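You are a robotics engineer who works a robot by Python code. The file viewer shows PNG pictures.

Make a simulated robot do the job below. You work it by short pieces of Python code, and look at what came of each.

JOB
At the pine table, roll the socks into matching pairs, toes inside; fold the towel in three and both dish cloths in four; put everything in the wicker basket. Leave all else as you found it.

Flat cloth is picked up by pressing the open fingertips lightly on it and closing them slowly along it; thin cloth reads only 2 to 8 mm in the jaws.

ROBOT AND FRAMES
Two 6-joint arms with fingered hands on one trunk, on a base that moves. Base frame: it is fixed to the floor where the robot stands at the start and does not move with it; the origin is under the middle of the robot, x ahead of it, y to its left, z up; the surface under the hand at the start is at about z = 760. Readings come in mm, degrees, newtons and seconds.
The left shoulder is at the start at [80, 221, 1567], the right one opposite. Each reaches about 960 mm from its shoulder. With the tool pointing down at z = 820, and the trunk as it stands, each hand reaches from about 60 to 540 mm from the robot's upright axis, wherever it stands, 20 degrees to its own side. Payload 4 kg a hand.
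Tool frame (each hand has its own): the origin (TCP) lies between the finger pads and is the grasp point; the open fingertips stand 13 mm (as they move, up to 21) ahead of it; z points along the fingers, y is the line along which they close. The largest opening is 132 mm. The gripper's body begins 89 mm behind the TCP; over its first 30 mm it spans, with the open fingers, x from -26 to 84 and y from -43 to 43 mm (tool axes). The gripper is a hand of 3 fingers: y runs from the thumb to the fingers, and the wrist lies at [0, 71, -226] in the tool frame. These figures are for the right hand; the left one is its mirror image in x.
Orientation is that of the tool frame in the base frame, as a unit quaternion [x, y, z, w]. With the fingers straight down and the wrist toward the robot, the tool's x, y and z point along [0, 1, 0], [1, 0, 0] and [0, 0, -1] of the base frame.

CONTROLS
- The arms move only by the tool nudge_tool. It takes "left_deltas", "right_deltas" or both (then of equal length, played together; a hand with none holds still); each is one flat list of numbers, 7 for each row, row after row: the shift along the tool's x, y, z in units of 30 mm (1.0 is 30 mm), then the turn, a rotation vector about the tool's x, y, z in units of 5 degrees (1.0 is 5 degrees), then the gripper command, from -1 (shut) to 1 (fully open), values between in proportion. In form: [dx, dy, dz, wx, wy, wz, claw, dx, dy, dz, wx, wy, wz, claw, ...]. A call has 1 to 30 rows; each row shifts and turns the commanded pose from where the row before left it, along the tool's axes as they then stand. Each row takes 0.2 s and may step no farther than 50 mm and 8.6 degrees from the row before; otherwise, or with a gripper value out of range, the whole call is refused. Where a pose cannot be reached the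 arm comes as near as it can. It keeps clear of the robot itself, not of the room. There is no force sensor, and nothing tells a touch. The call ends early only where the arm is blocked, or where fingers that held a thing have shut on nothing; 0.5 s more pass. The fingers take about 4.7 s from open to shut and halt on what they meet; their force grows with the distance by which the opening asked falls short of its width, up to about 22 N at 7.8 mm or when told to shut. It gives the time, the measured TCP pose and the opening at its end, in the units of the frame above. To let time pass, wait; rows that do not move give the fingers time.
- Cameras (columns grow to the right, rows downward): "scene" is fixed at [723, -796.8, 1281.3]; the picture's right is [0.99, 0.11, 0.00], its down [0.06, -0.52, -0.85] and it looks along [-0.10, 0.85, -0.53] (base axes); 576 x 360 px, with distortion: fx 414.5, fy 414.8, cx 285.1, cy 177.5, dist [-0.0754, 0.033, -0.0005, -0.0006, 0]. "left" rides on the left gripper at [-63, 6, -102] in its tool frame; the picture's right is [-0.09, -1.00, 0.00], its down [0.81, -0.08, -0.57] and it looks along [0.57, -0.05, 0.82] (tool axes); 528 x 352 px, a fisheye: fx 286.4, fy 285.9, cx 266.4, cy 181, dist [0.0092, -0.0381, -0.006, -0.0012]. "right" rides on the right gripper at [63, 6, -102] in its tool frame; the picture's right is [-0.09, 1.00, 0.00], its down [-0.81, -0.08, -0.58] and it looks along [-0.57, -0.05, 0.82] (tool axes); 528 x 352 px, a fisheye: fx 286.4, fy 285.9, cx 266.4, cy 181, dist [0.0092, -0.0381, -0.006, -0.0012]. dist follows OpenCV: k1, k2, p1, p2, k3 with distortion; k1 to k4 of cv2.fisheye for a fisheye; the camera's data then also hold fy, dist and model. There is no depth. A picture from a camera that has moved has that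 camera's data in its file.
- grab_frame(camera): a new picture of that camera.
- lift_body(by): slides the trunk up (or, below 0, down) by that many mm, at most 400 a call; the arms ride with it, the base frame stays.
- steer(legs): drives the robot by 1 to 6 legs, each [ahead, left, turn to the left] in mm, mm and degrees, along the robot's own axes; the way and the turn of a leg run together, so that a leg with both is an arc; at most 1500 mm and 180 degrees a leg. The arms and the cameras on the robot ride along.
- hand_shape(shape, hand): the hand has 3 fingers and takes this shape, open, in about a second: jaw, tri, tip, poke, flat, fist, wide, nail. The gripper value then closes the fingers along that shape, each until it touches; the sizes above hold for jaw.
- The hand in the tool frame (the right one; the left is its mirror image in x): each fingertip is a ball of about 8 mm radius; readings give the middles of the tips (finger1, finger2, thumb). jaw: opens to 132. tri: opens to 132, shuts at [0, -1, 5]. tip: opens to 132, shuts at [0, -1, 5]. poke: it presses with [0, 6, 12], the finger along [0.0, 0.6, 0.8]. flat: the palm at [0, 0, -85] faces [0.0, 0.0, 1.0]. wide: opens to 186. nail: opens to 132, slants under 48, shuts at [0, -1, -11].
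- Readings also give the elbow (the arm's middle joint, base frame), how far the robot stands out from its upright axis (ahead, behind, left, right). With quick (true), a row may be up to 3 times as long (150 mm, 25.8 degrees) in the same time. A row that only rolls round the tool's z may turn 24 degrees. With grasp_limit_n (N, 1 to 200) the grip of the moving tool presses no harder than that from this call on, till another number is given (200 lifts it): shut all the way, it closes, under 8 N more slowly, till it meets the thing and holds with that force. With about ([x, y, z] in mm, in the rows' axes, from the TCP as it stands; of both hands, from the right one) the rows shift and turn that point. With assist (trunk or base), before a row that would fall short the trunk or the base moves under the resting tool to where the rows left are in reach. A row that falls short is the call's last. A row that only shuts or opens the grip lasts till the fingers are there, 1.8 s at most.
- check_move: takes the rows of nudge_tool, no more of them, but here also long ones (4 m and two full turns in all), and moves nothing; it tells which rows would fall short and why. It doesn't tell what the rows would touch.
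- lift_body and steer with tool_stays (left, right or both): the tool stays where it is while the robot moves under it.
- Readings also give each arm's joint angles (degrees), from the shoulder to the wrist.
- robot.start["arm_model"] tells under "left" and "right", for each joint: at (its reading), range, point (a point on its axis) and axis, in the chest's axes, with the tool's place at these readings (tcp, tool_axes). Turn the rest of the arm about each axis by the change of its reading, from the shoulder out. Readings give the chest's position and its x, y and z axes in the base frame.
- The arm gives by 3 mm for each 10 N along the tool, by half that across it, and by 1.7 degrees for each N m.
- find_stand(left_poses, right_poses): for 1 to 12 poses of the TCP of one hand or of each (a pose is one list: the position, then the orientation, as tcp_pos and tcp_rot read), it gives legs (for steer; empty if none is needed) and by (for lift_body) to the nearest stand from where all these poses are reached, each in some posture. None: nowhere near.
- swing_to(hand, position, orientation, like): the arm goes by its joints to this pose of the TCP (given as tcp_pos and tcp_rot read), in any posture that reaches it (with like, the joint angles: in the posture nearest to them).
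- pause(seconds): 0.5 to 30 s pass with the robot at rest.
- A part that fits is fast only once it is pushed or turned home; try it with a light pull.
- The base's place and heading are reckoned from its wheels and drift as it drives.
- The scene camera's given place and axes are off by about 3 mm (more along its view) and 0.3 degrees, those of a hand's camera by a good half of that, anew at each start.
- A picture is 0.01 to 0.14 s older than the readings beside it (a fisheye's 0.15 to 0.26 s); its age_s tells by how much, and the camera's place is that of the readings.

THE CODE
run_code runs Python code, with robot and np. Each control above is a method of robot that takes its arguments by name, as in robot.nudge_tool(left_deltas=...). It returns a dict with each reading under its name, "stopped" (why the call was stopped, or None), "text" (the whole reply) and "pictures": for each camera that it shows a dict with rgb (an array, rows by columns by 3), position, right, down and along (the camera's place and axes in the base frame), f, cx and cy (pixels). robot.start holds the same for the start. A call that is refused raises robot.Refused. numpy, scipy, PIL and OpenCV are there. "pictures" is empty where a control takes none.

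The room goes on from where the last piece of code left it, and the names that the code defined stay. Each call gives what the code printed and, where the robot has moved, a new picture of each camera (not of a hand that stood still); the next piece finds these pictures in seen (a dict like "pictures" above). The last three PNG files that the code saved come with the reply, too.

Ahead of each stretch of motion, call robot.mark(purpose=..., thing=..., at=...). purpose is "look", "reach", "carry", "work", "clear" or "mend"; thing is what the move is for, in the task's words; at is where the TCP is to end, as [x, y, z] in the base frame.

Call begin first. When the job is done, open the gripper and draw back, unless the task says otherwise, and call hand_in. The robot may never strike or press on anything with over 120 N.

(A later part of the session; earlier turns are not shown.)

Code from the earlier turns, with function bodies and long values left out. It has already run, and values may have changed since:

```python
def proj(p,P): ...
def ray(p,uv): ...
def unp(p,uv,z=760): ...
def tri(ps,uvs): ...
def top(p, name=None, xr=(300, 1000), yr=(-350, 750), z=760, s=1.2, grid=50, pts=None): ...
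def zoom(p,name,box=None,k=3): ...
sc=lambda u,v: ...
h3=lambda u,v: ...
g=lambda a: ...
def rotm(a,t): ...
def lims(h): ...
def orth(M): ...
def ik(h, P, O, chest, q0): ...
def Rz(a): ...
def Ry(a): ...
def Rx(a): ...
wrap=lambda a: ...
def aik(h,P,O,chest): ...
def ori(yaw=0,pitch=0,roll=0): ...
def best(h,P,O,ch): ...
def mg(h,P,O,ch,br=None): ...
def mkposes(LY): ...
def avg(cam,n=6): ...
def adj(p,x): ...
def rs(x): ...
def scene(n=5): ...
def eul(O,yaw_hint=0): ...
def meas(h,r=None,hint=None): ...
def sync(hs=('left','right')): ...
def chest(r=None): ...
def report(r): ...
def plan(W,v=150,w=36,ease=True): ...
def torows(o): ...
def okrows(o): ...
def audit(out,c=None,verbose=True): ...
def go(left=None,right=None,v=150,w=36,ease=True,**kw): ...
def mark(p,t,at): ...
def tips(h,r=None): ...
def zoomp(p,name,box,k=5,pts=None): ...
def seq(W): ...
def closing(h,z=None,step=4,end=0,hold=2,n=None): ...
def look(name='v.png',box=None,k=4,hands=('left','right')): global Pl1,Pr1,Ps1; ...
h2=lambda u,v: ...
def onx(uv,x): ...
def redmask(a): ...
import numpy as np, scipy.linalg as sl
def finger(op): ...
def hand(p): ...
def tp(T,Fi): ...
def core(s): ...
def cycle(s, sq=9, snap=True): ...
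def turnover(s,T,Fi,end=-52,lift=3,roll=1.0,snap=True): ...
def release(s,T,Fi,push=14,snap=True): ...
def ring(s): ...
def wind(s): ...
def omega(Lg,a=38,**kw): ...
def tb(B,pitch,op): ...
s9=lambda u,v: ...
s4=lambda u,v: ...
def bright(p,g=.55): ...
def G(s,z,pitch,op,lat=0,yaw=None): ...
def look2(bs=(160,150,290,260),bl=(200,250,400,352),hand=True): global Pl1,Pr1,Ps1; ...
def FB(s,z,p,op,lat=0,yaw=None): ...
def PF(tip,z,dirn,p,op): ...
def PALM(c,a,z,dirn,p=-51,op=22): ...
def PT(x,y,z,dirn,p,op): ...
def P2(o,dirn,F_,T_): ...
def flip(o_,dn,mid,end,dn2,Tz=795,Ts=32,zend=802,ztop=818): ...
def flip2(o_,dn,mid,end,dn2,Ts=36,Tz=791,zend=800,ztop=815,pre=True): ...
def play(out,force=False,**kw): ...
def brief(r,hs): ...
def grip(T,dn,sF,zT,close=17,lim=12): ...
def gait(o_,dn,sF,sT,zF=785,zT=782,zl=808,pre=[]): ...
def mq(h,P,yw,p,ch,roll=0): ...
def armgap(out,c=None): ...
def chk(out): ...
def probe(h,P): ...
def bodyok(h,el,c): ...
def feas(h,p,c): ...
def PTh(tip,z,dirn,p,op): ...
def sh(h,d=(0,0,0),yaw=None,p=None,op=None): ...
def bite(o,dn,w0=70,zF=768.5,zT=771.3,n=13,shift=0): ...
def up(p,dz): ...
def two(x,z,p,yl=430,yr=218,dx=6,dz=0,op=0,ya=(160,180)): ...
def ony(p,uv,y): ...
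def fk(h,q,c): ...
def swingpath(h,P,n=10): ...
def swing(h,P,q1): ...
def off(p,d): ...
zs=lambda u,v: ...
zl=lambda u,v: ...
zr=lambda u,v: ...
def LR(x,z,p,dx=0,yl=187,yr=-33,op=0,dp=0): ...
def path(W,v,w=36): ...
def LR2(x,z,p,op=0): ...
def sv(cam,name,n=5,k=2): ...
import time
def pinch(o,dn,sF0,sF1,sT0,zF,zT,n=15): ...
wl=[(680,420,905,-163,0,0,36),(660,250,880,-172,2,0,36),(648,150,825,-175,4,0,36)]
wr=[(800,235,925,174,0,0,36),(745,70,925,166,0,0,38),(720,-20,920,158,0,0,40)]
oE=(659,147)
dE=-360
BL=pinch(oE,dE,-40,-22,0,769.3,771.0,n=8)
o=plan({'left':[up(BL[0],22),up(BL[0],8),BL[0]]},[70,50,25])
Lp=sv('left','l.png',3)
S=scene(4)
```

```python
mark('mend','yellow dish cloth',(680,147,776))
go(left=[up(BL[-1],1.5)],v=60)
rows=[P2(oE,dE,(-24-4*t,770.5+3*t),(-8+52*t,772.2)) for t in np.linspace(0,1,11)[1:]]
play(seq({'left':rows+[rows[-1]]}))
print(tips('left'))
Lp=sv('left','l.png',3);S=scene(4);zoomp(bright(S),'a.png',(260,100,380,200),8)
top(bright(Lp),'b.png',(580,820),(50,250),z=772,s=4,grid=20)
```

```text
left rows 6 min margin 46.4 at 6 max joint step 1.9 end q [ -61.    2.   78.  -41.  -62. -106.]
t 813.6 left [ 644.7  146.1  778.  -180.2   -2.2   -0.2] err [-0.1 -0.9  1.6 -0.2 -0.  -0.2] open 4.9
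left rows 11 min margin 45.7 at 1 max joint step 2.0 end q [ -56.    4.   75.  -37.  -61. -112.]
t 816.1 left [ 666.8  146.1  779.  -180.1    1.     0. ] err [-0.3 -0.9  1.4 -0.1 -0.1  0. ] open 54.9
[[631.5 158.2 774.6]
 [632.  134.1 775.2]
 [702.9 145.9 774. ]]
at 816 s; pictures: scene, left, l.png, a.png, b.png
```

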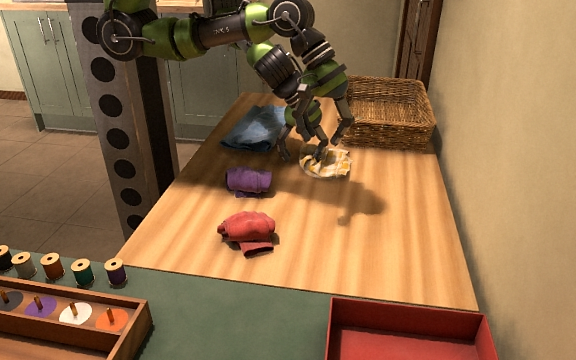

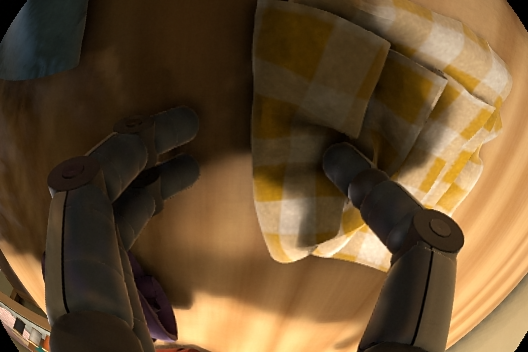

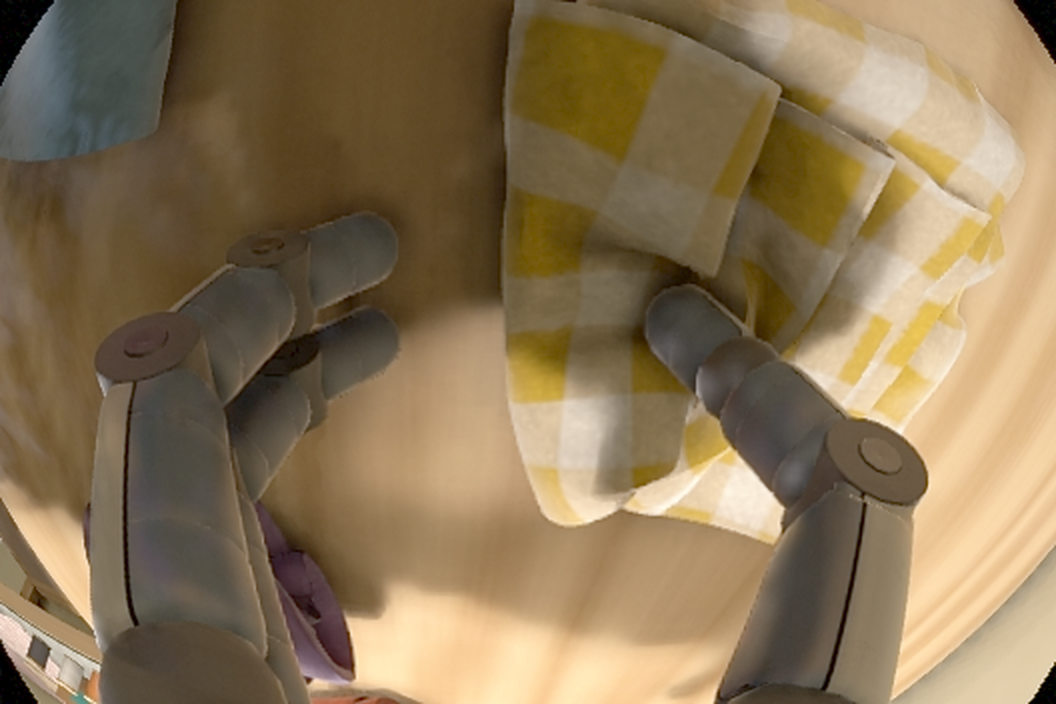

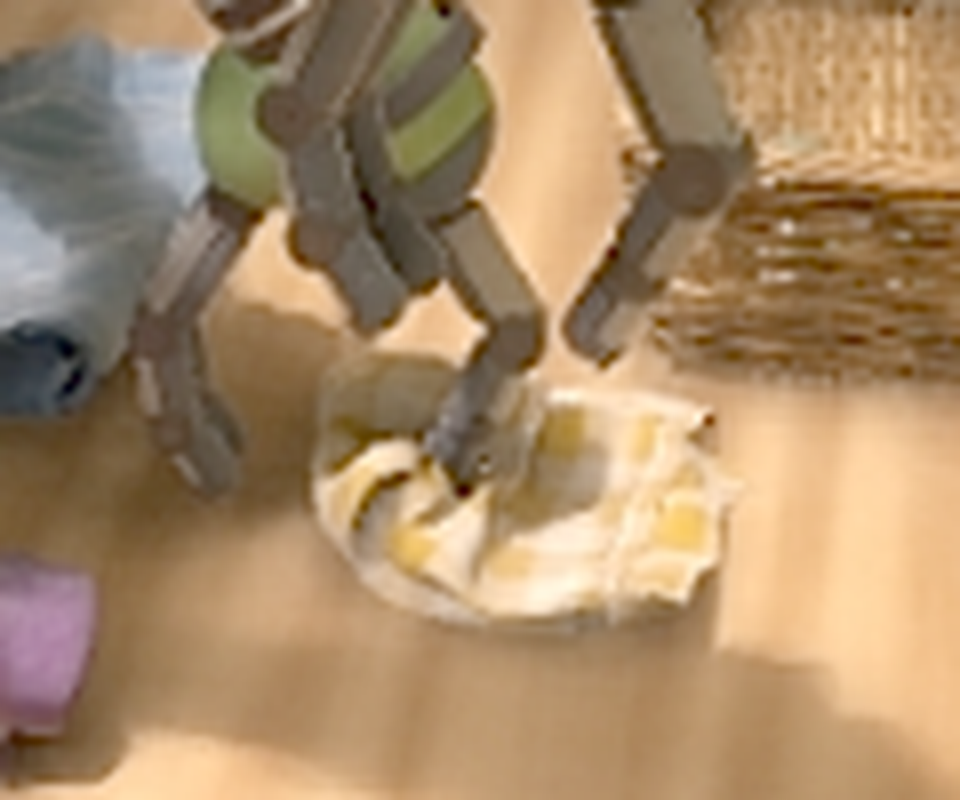

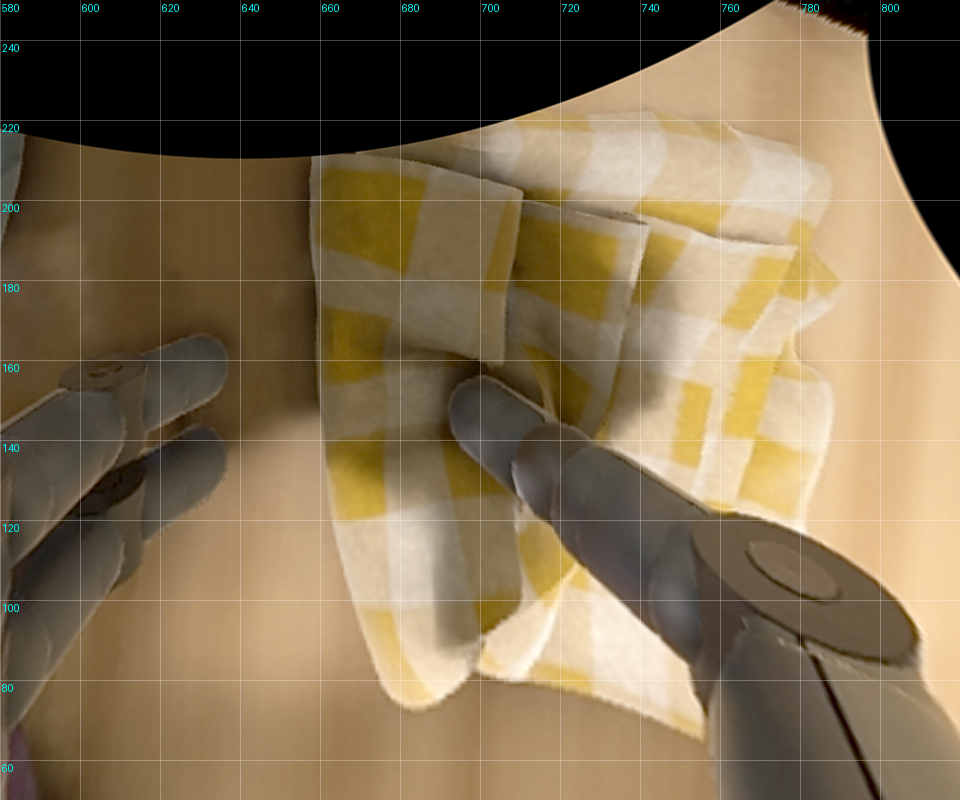

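```python
oE=(703,147)
pre=[P2(oE,dE,(-72+17*t,773.5-4.2*min(1,1.5*t)),(0,772.2-1.0*t)) for t in np.linspace(0,1,5)[1:]]
BL=pinch(oE,dE,-55,-43,0,769.3,771.2,n=10)
play(seq({'left':pre+BL[1:]+[BL[-1]]*2}))
Lp=sv('left','l0.png',3)
mark('carry','yellow dish cloth',(890,555,910))
go(left=[off(BL[-1],(8,0,45))],v=60)
Lp=sv('left','l.png',3);S=scene(4);zoomp(bright(S),'a.png',(260,100,380,200),8)
```

```text
left rows 16 min margin 49.2 at 14 max joint step 1.5 end q [ -58.    4.   75.  -41.  -60. -107.]
t 819.6 left [ 667.2  146.5  776.2 -180.2   -2.1   -0. ] err [-0.6 -0.5  1.2 -0.2  0.3 -0. ] open 11.7
left rows 5 min margin 49.2 at 0 max joint step 2.3 end q [ -57.    3.   84.  -38.  -65. -114.]
t 821.2 left [ 675.7  146.6  821.3 -180.2   -2.5   -0.1] err [-0.1 -0.4  1.3 -0.2 -0.1 -0.1] open 11.4
at 821 s; pictures: scene, left, l0.png, l.png, a.png
```

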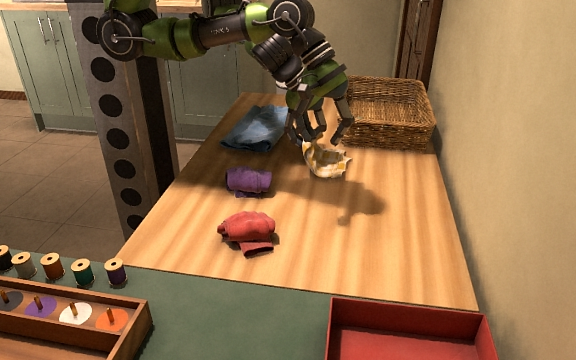

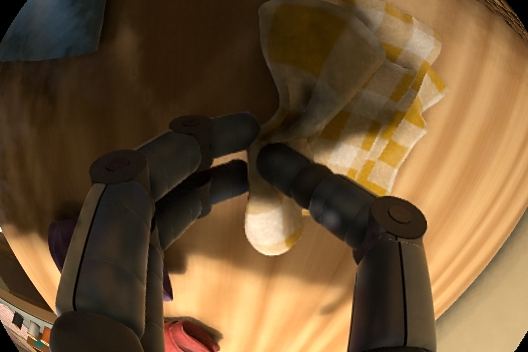

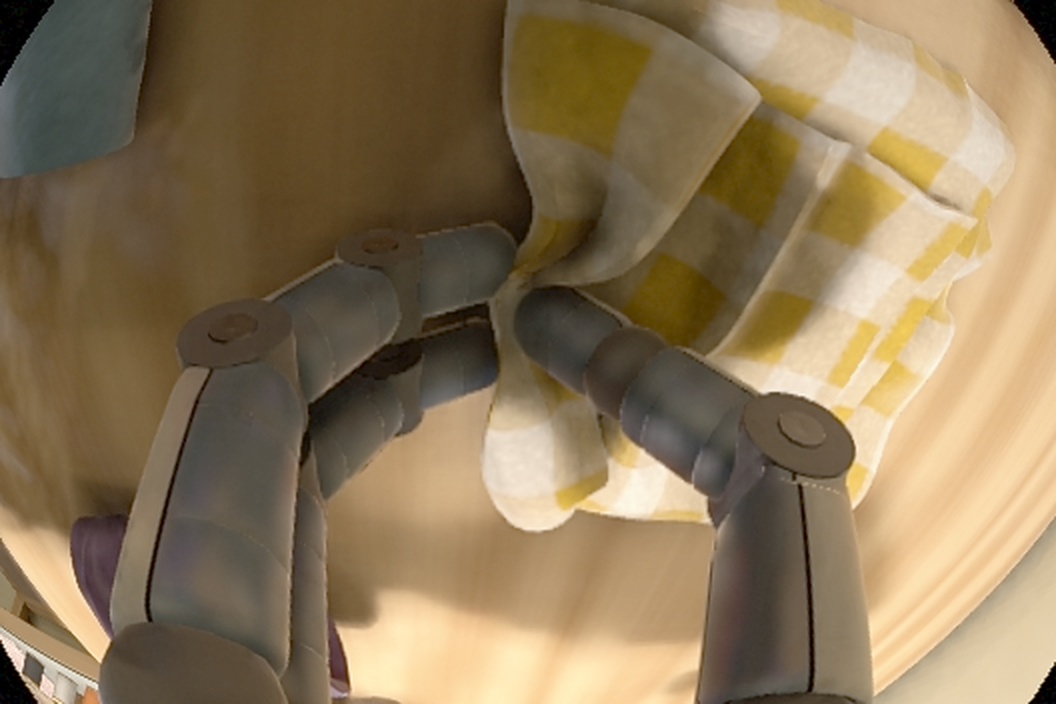

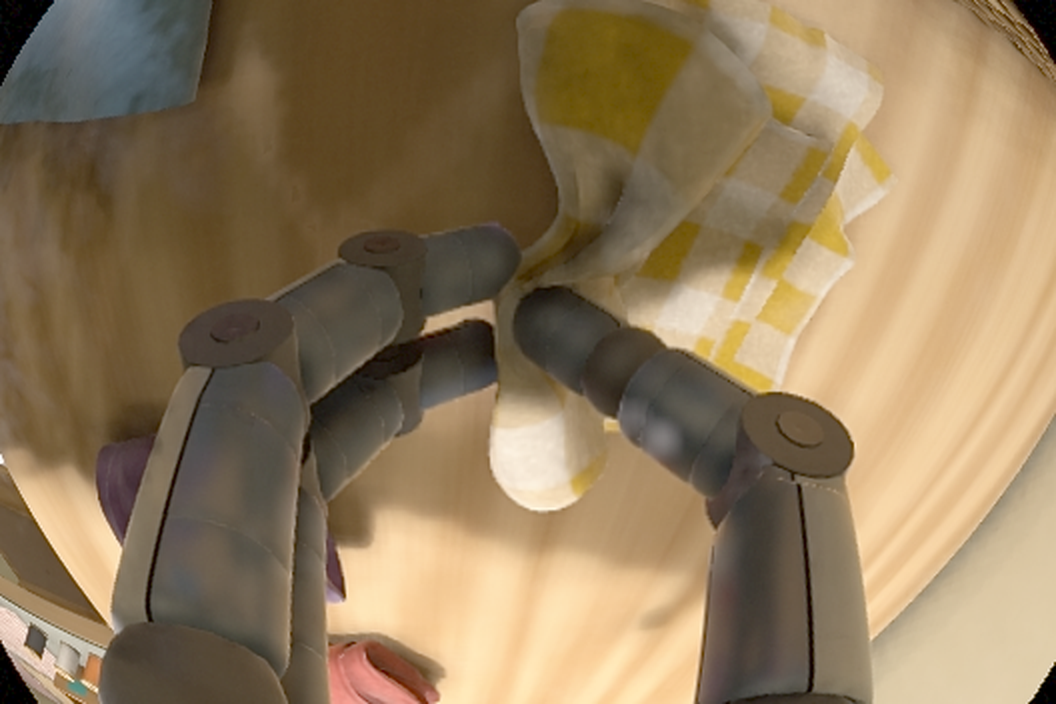

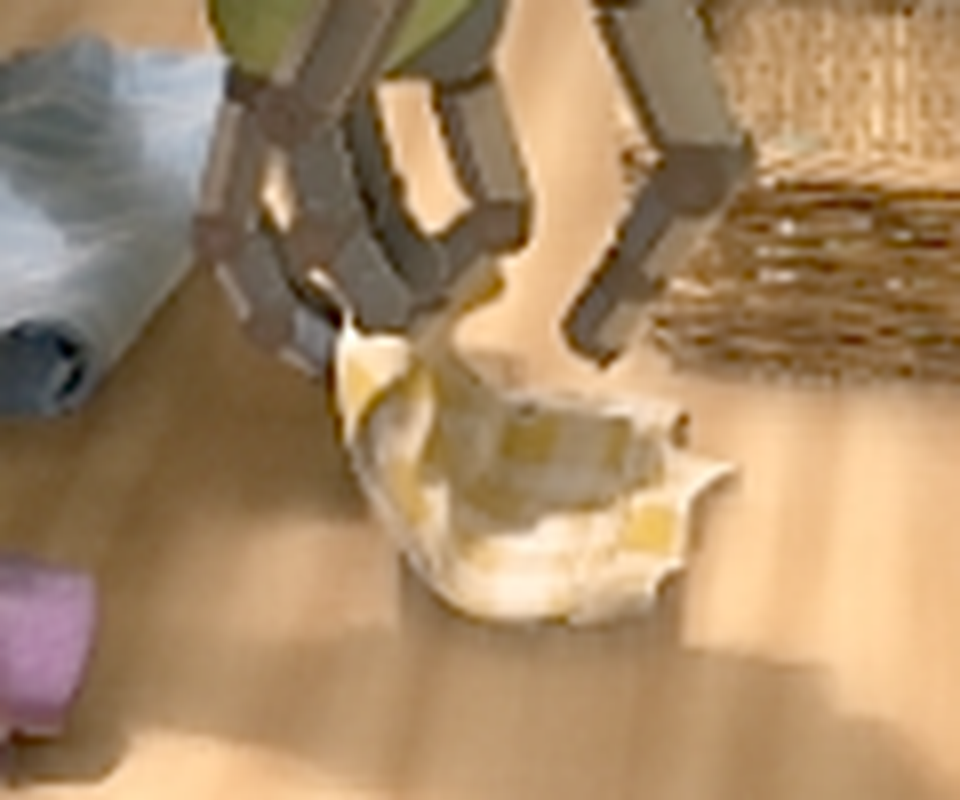

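```python
W=[(698,152,900,-179,-2,0,0),(705,215,985,-172,0,0,0),(725,290,1012,-160,2,0,0)]
o=plan({'left':W},[90,110,110]);print(armgap(o))
play(o);time.sleep(2)
Lp=sv('left','l.png',3);S=scene(4);zoomp(bright(S),'a.png',(270,20,390,140),8);Rp=sv('right','r.png',3)
```

```text
141
left rows 15 min margin 19.5 at 15 max joint step 3.9 end q [ -36.    1.  120.  -31.  -95. -135.]
t 824.7 left [ 724.1  289.1 1013.3 -159.9    2.2    0.1] err [-0.9 -0.9  1.3  0.1  0.2  0.1] open 11.2
at 827 s; pictures: scene, left, l.png, a.png, r.png
```

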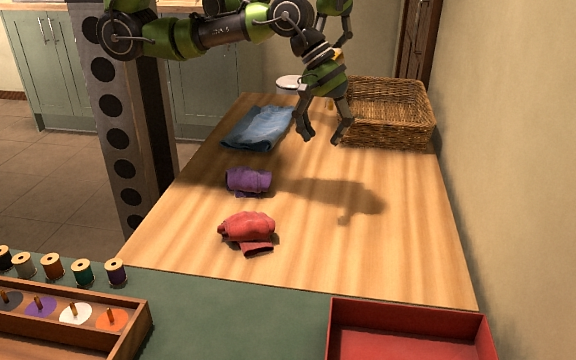

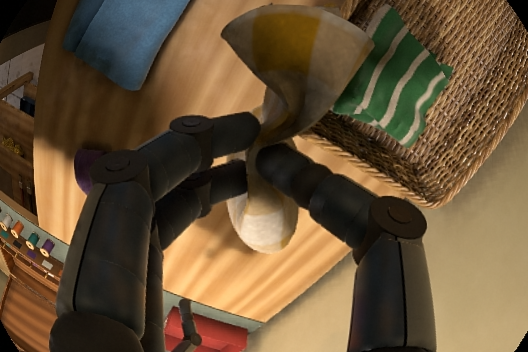

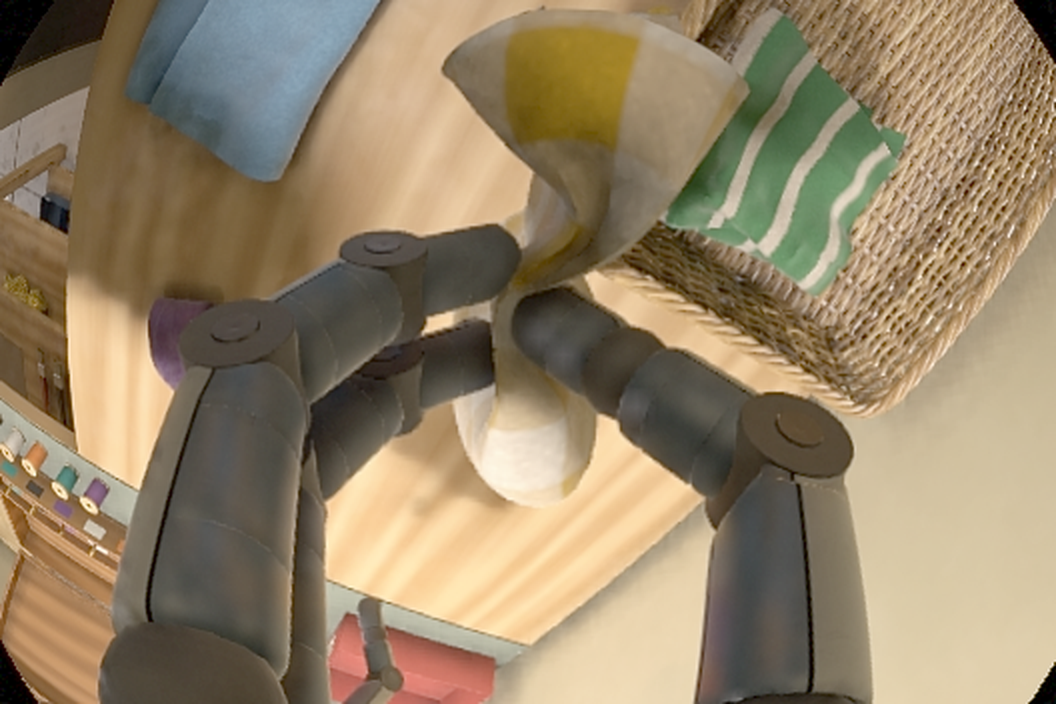

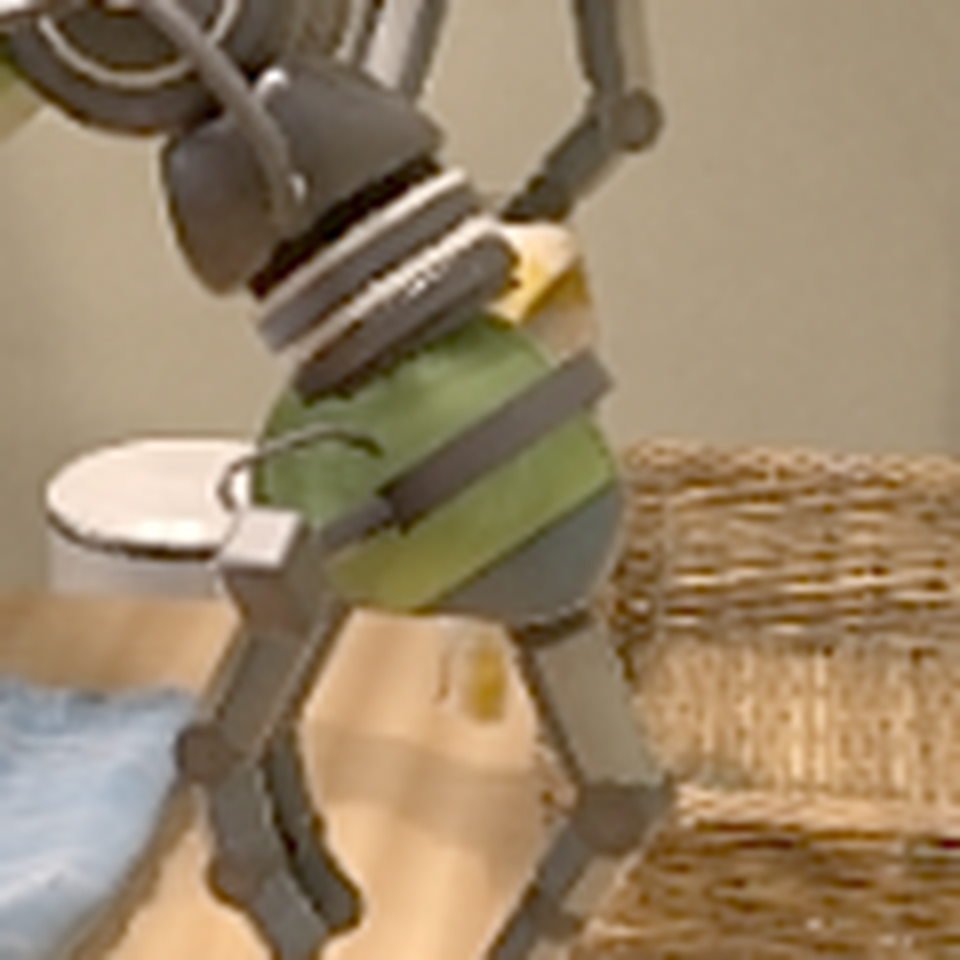

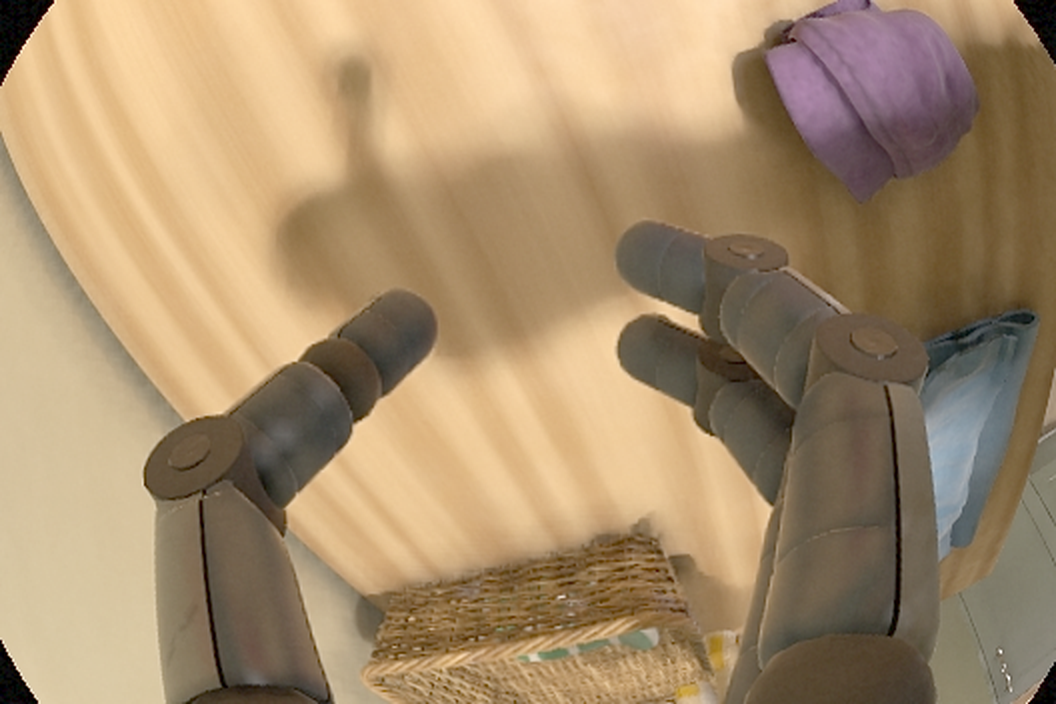

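```python
print(ony(S,(330.6,110.3),235))
wl=[(790,410,1018,-136,4,0,0),(868,515,1010,-108,5,0,0),(888,553,955,-94,3,0,0),(890,560,925,-94,0,0,0)]
wr=[(700,20,915,161,0,0,40),(660,110,900,168,0,0,44),(625,190,875,172,0,0,50),(612,215,860,173,0,0,52)]
o=plan({'left':wl,'right':wr},[130,130,100,70]);print(armgap(o))
mark('carry','yellow dish cloth',wl[-1][:3])
play(o);time.sleep(2)
Lp=sv('left','l.png',3);S=scene(4);zoomp(bright(S),'a.png',(320,20,450,150),7);Rp=sv('right','r.png',3)
```

```text
[734.3 235.  864.2]
261
left rows 19 min margin 13.5 at 12 max joint step 3.9 end q [   1.   20.   79.  -40.  -93. -100.]
right rows 19 min margin 9.6 at 0 max joint step 4.7 end q [ -49.  -20.  113.  -35.  -71. -118.]
t 831.2 left [889.1 559.5 926.1 -94.   -0.1  -0.2] err [-0.9 -0.5  1.1 -0.  -0.1 -0.2] open 11.2
t 831.2 right [612.5 213.8 859.9 173.   -0.1  -0.2] err [ 0.5 -1.2 -0.1  0.  -0.1 -0.2] open 50.7
at 831 s; pictures: scene, right, left, l.png, a.png, r.png
```

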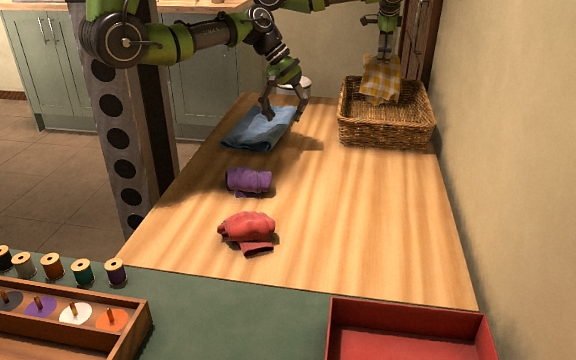

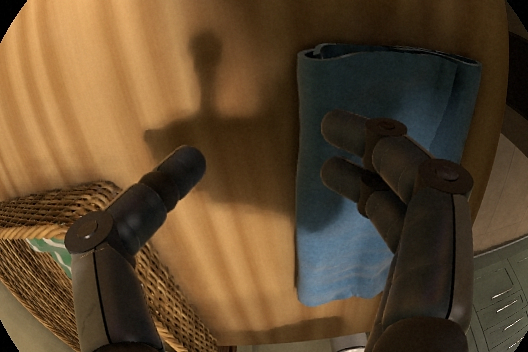

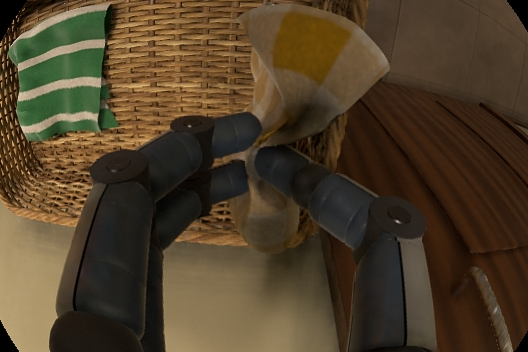

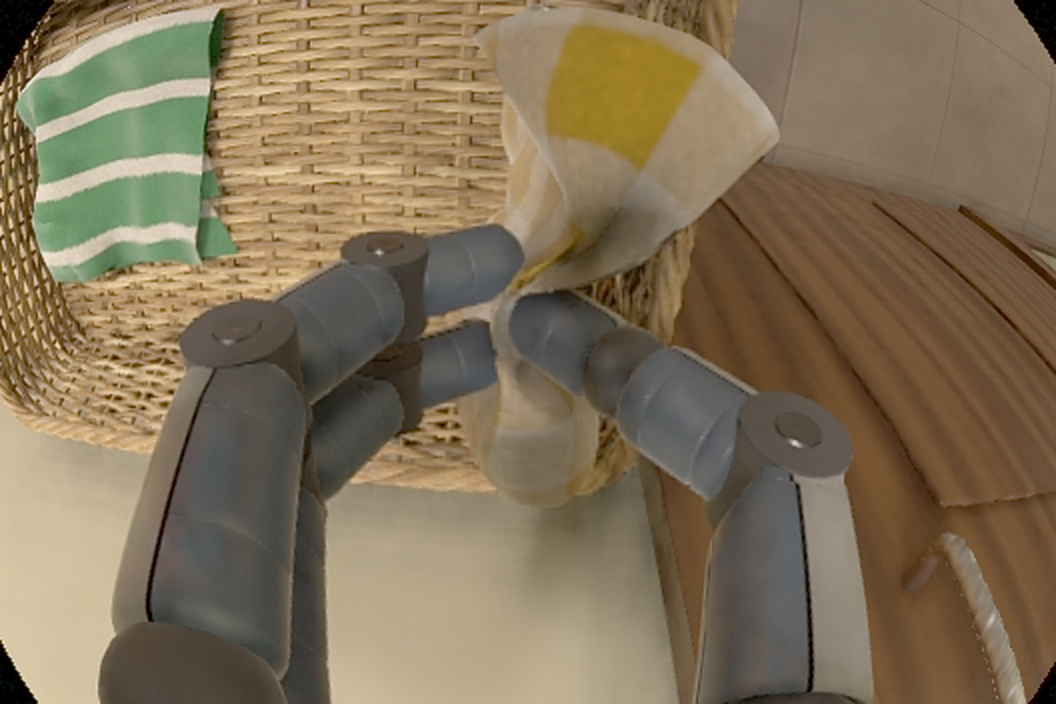

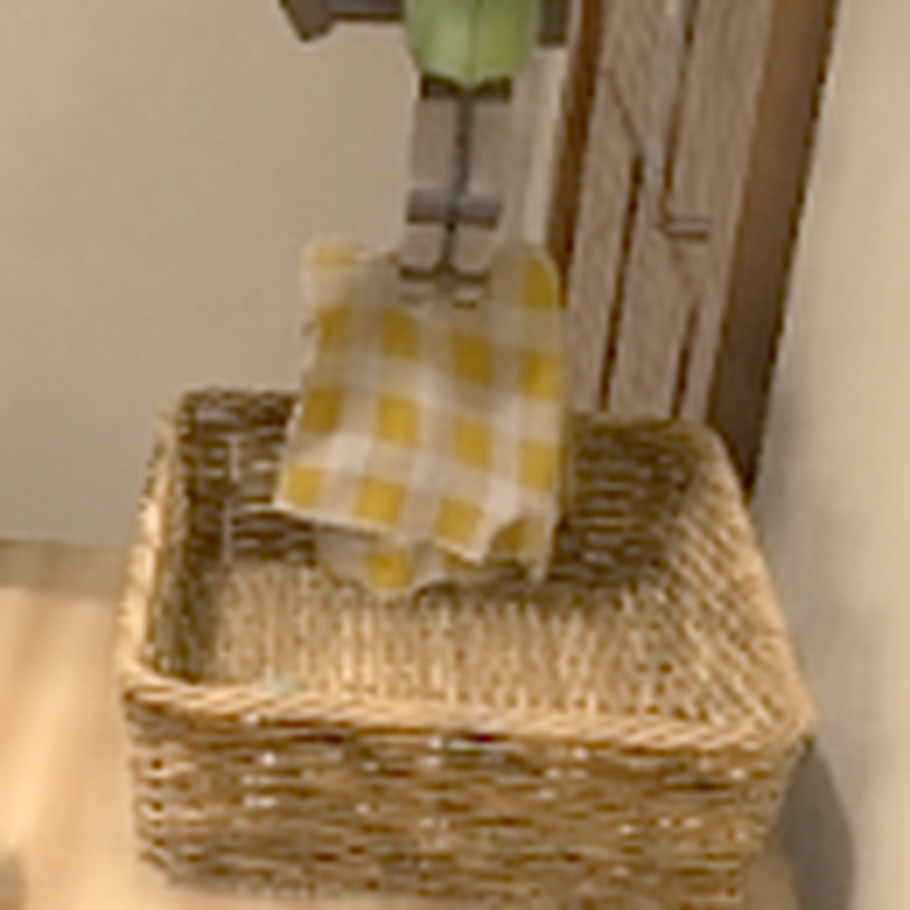

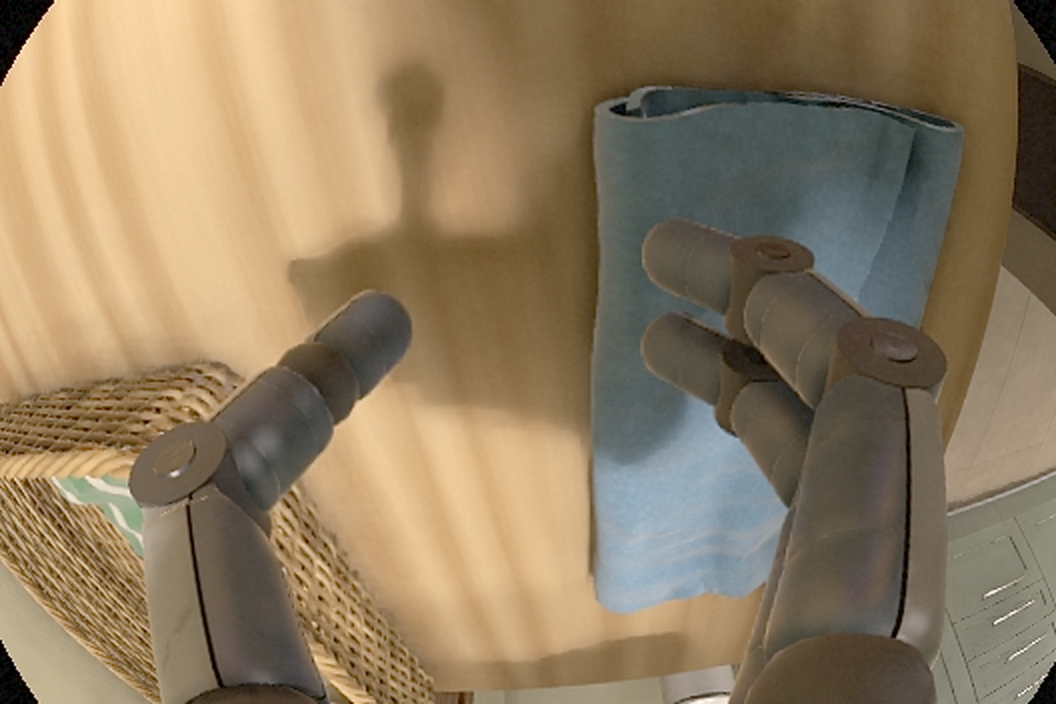

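```python
wl=[(891,574,905,-94,-3,0,0),(889,540,888,-94,-6,0,0),(886,490,843,-94,-10,0,0),(883,446,803,-94,-13,0,0),(882,433,790,-94,-13,0,0)]
o=plan({'left':wl},[50,70,70,70,50]);print(armgap(o))
mark('carry','yellow dish cloth',wl[-1][:3])
play(o)
Lp=sv('left','l0.png',3)
wl=[(882,432,795,-94,-9,0,22),(882,434,820,-96,-4,0,34),(880,455,890,-108,0,0,40)]
mark('clear','yellow dish cloth',wl[-1][:3])
go(left=wl,v=[30,60,110])
Lp=sv('left','l.png',4)
top(bright(Lp),'a.png',(760,1020),(360,620),z=774,s=3.6,grid=20)
```

```text
202
left rows 18 min margin 20.4 at 18 max joint step 4.5 end q [-19.  32.  32. -51. -85. -61.]
t 835.4 left [881.4 431.7 791.5 -94.  -13.    0. ] err [-0.6 -1.3  1.5 -0.   0.   0. ] open 11.2
left rows 11 min margin 20.6 at 0 max joint step 7.7 end q [-11.  17.  78. -40. -89. -99.]
t 838.1 left [ 879.   454.3  891.6 -107.9   -0.     0. ] err [-1.  -0.7  1.6  0.1 -0.   0. ] open 39.0
at 838 s; pictures: scene, left, l0.png, l.png, a.png
```

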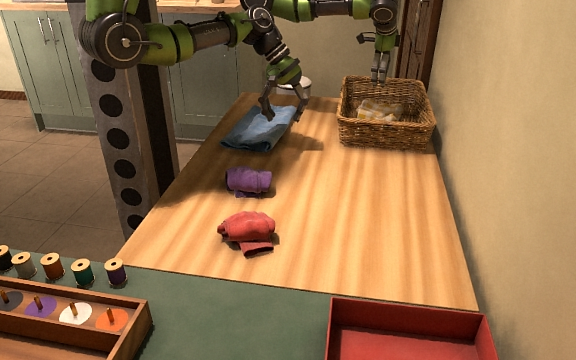

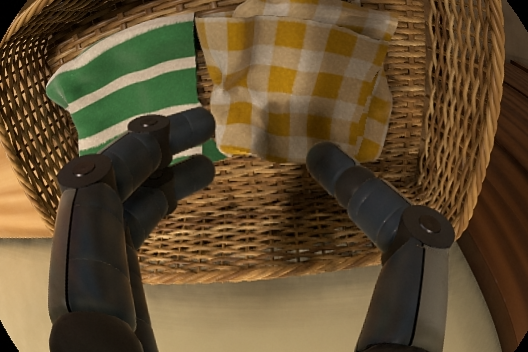

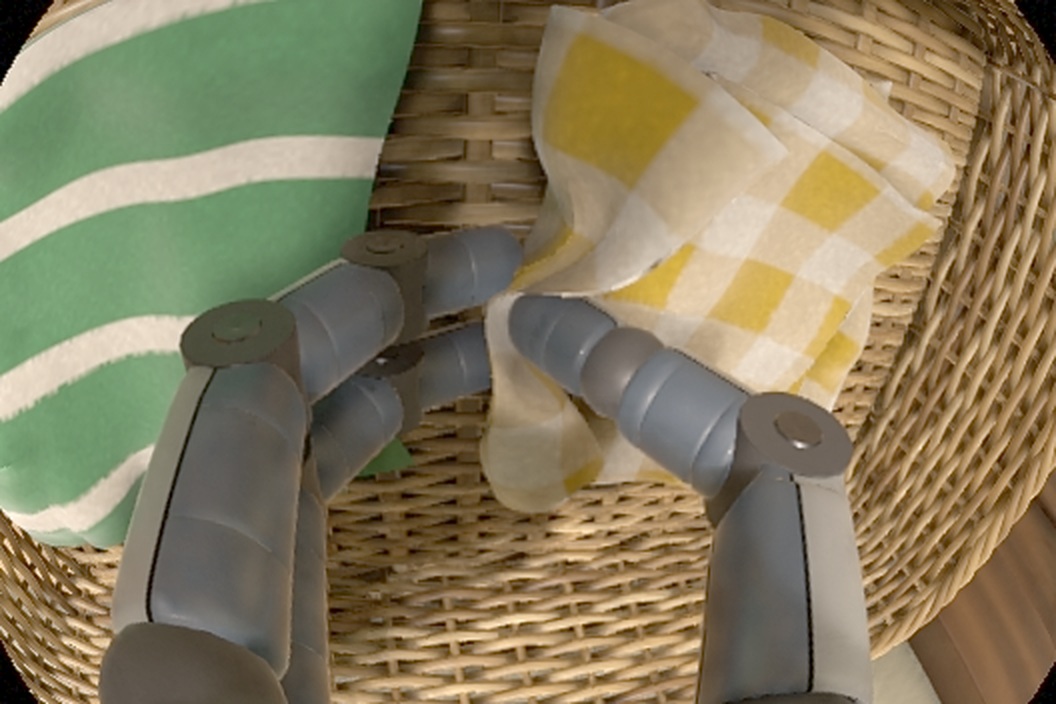

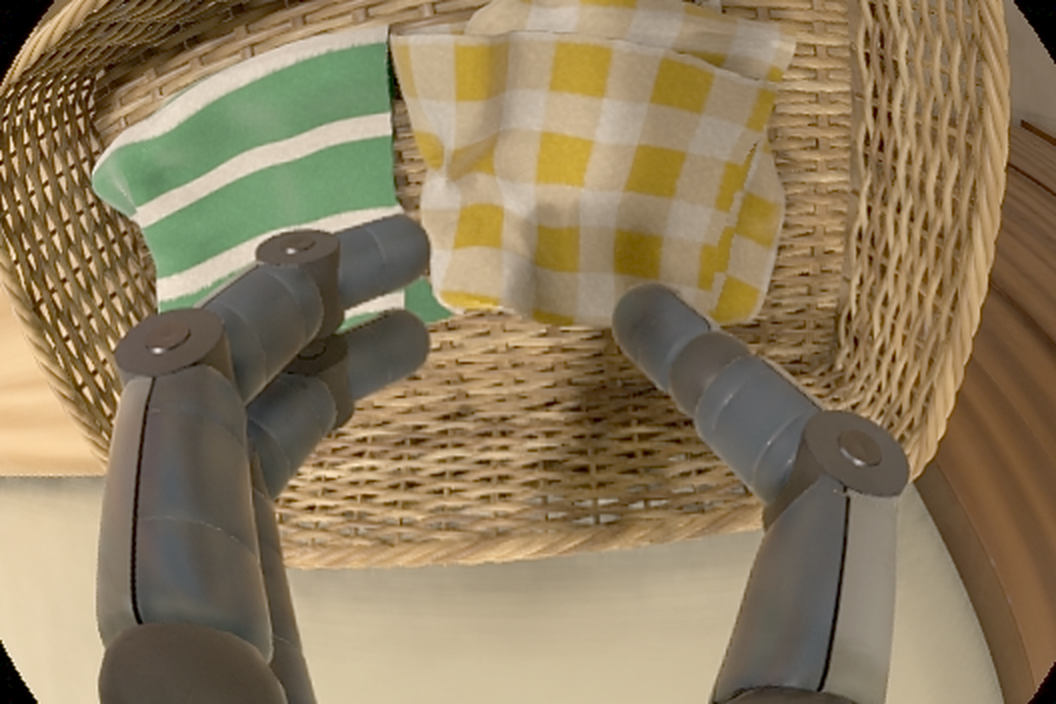

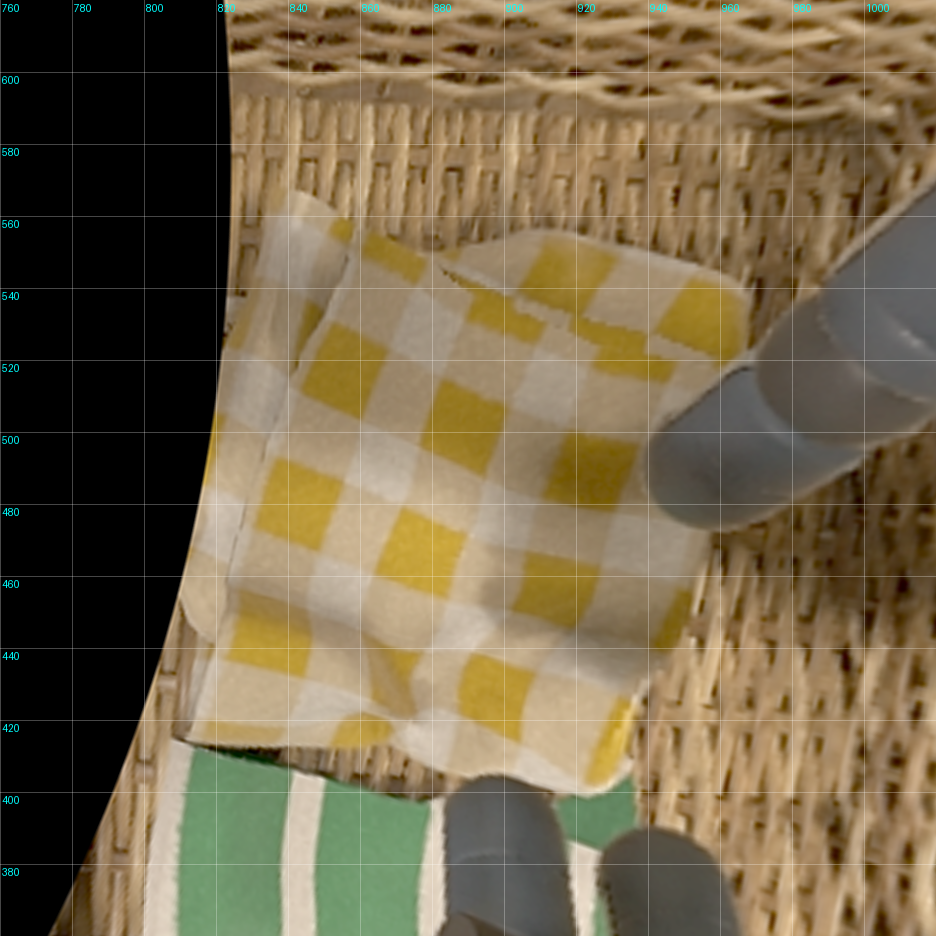

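```python
c=chest()
top(bright(Rp),'a.png',(400,680),(150,510),z=775,s=2.7,grid=20)
for dx,dz in ((0,0),(0,60),(-100,0),(-100,60)):
  c2=(c[0]+[dx,0,dz],c[1]);print('base',dx,dz)
  print(' R',[feas('right',P+(0,0),c2) for P in [(525,215,778,84,10),(525,215,830,84,10),(530,230,950,84,25),(700,280,950,85,25)]])
  print(' L',[feas('left',P+(0,0),c2) for P in [(550,445,778,-96,10),(550,445,830,-96,10),(548,430,950,-96,25),(715,480,950,-95,25)]])
for dz in (0,60):
  c2=(c[0]+[0,0,dz],c[1]);print('place',dz)
  print(' R',[feas('right',P+(0,0),c2) for P in [(880,325,950,86,25),(880,315,810,86,22),(880,315,810,86,10)]])
  print(' L',[feas('left',P+(0,0),c2) for P in [(892,525,950,-94,25),(892,535,810,-94,22),(892,535,810,-94,10)]])
```

```text
base 0 0
 R [(8, 117), (0, 125), (-5, 121), (-5, 195)]
 L [(29, 82), (22, 87), (11, 48), (8, 56)]
base 0 60
 R [(17, 100), (9, 116), (5, 126), (5, 35)]
 L [(38, 74), (31, 81), (20, 48), (17, 55)]
base -100 0
 R [(11, 62), (3, 68), (-5, 77), (0, 163)]
 L [(29, 68), (22, 63), (6, 57), (10, 227)]
base -100 60
 R [(21, 49), (12, 61), (5, 83), (10, 166)]
 L [(38, 63), (30, 67), (16, 47), (19, 227)]
place 0
 R [(8, 124), (24, 108), (-99, -99)]
 L [(16, 246), (40, 247), (38, 228)]
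place 60
 R [(18, 123), (-99, -99), (-99, -99)]
 L [(25, 246), (15, 253), (20, 230)]
at 838 s; pictures: a.png
```

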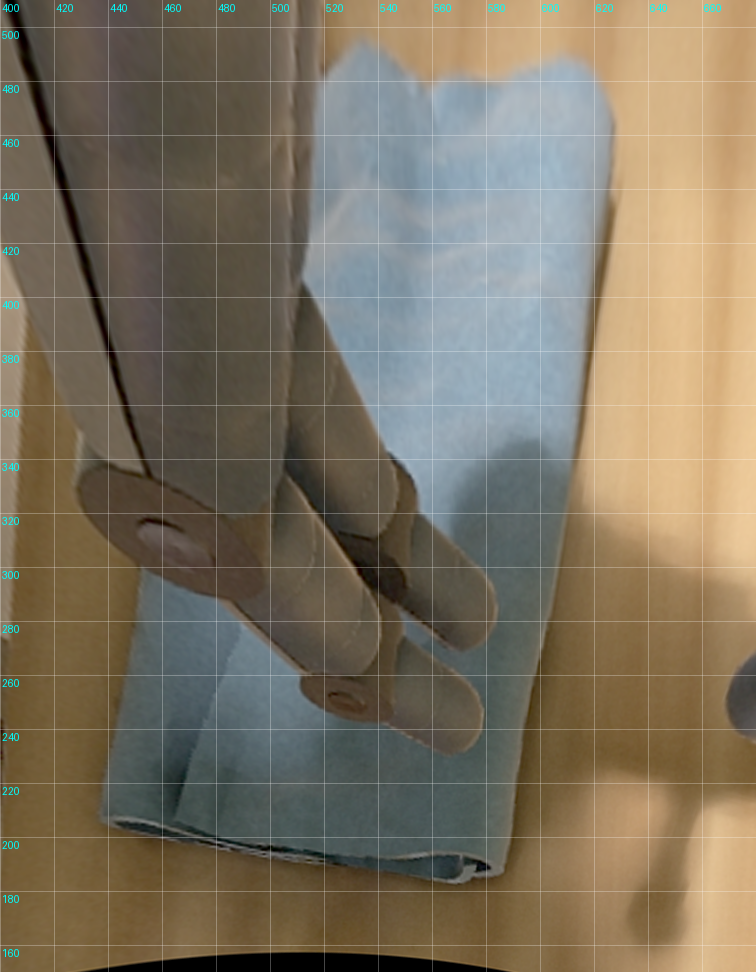

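```python
oL=(631,410); dL=-361; oR=(606,244); dR=-8
sL=P2(oL,dL,(-58,822),(4,815)); sR=P2(oR,dR,(-58,822),(4,815))
wl=[(790,450,915,-135,0,0,42),(670,425,880,-168,0,0,46),sL]
wr=[(600,222,855,173,1,0,50),(590,235,845,172,3,0,48),sR]
o=plan({'left':wl,'right':wr},[150,150,100]);print(armgap(o))
mark('reach','towel',sR[:3])
play(o)
Lp=sv('left','l.png',3);Rp=sv('right','r.png',3)
top(bright(Lp),'a.png',(420,700),(260,510),z=775,s=3.4,grid=20)
```

```text
159
left rows 14 min margin 15.0 at 14 max joint step 8.1 end q [ -20.  -28.  113.  -13.  -53. -157.]
right rows 14 min margin 34.1 at 0 max joint step 1.2 end q [ -54.  -17.  105.  -31.  -74. -112.]
t 842.1 left [ 604.4  409.8  824.4 -180.8    6.3    0. ] err [-0.1 -0.7  1.1  0.2 -0.1  0. ] open 45.5
t 842.1 right [579.3 246.5 823.3 172.    6.4  -0.5] err [-0.5 -1.2  0.  -0.  -0.1 -0.5] open 46.3
at 842 s; pictures: scene, right, left, l.png, r.png, a.png
```

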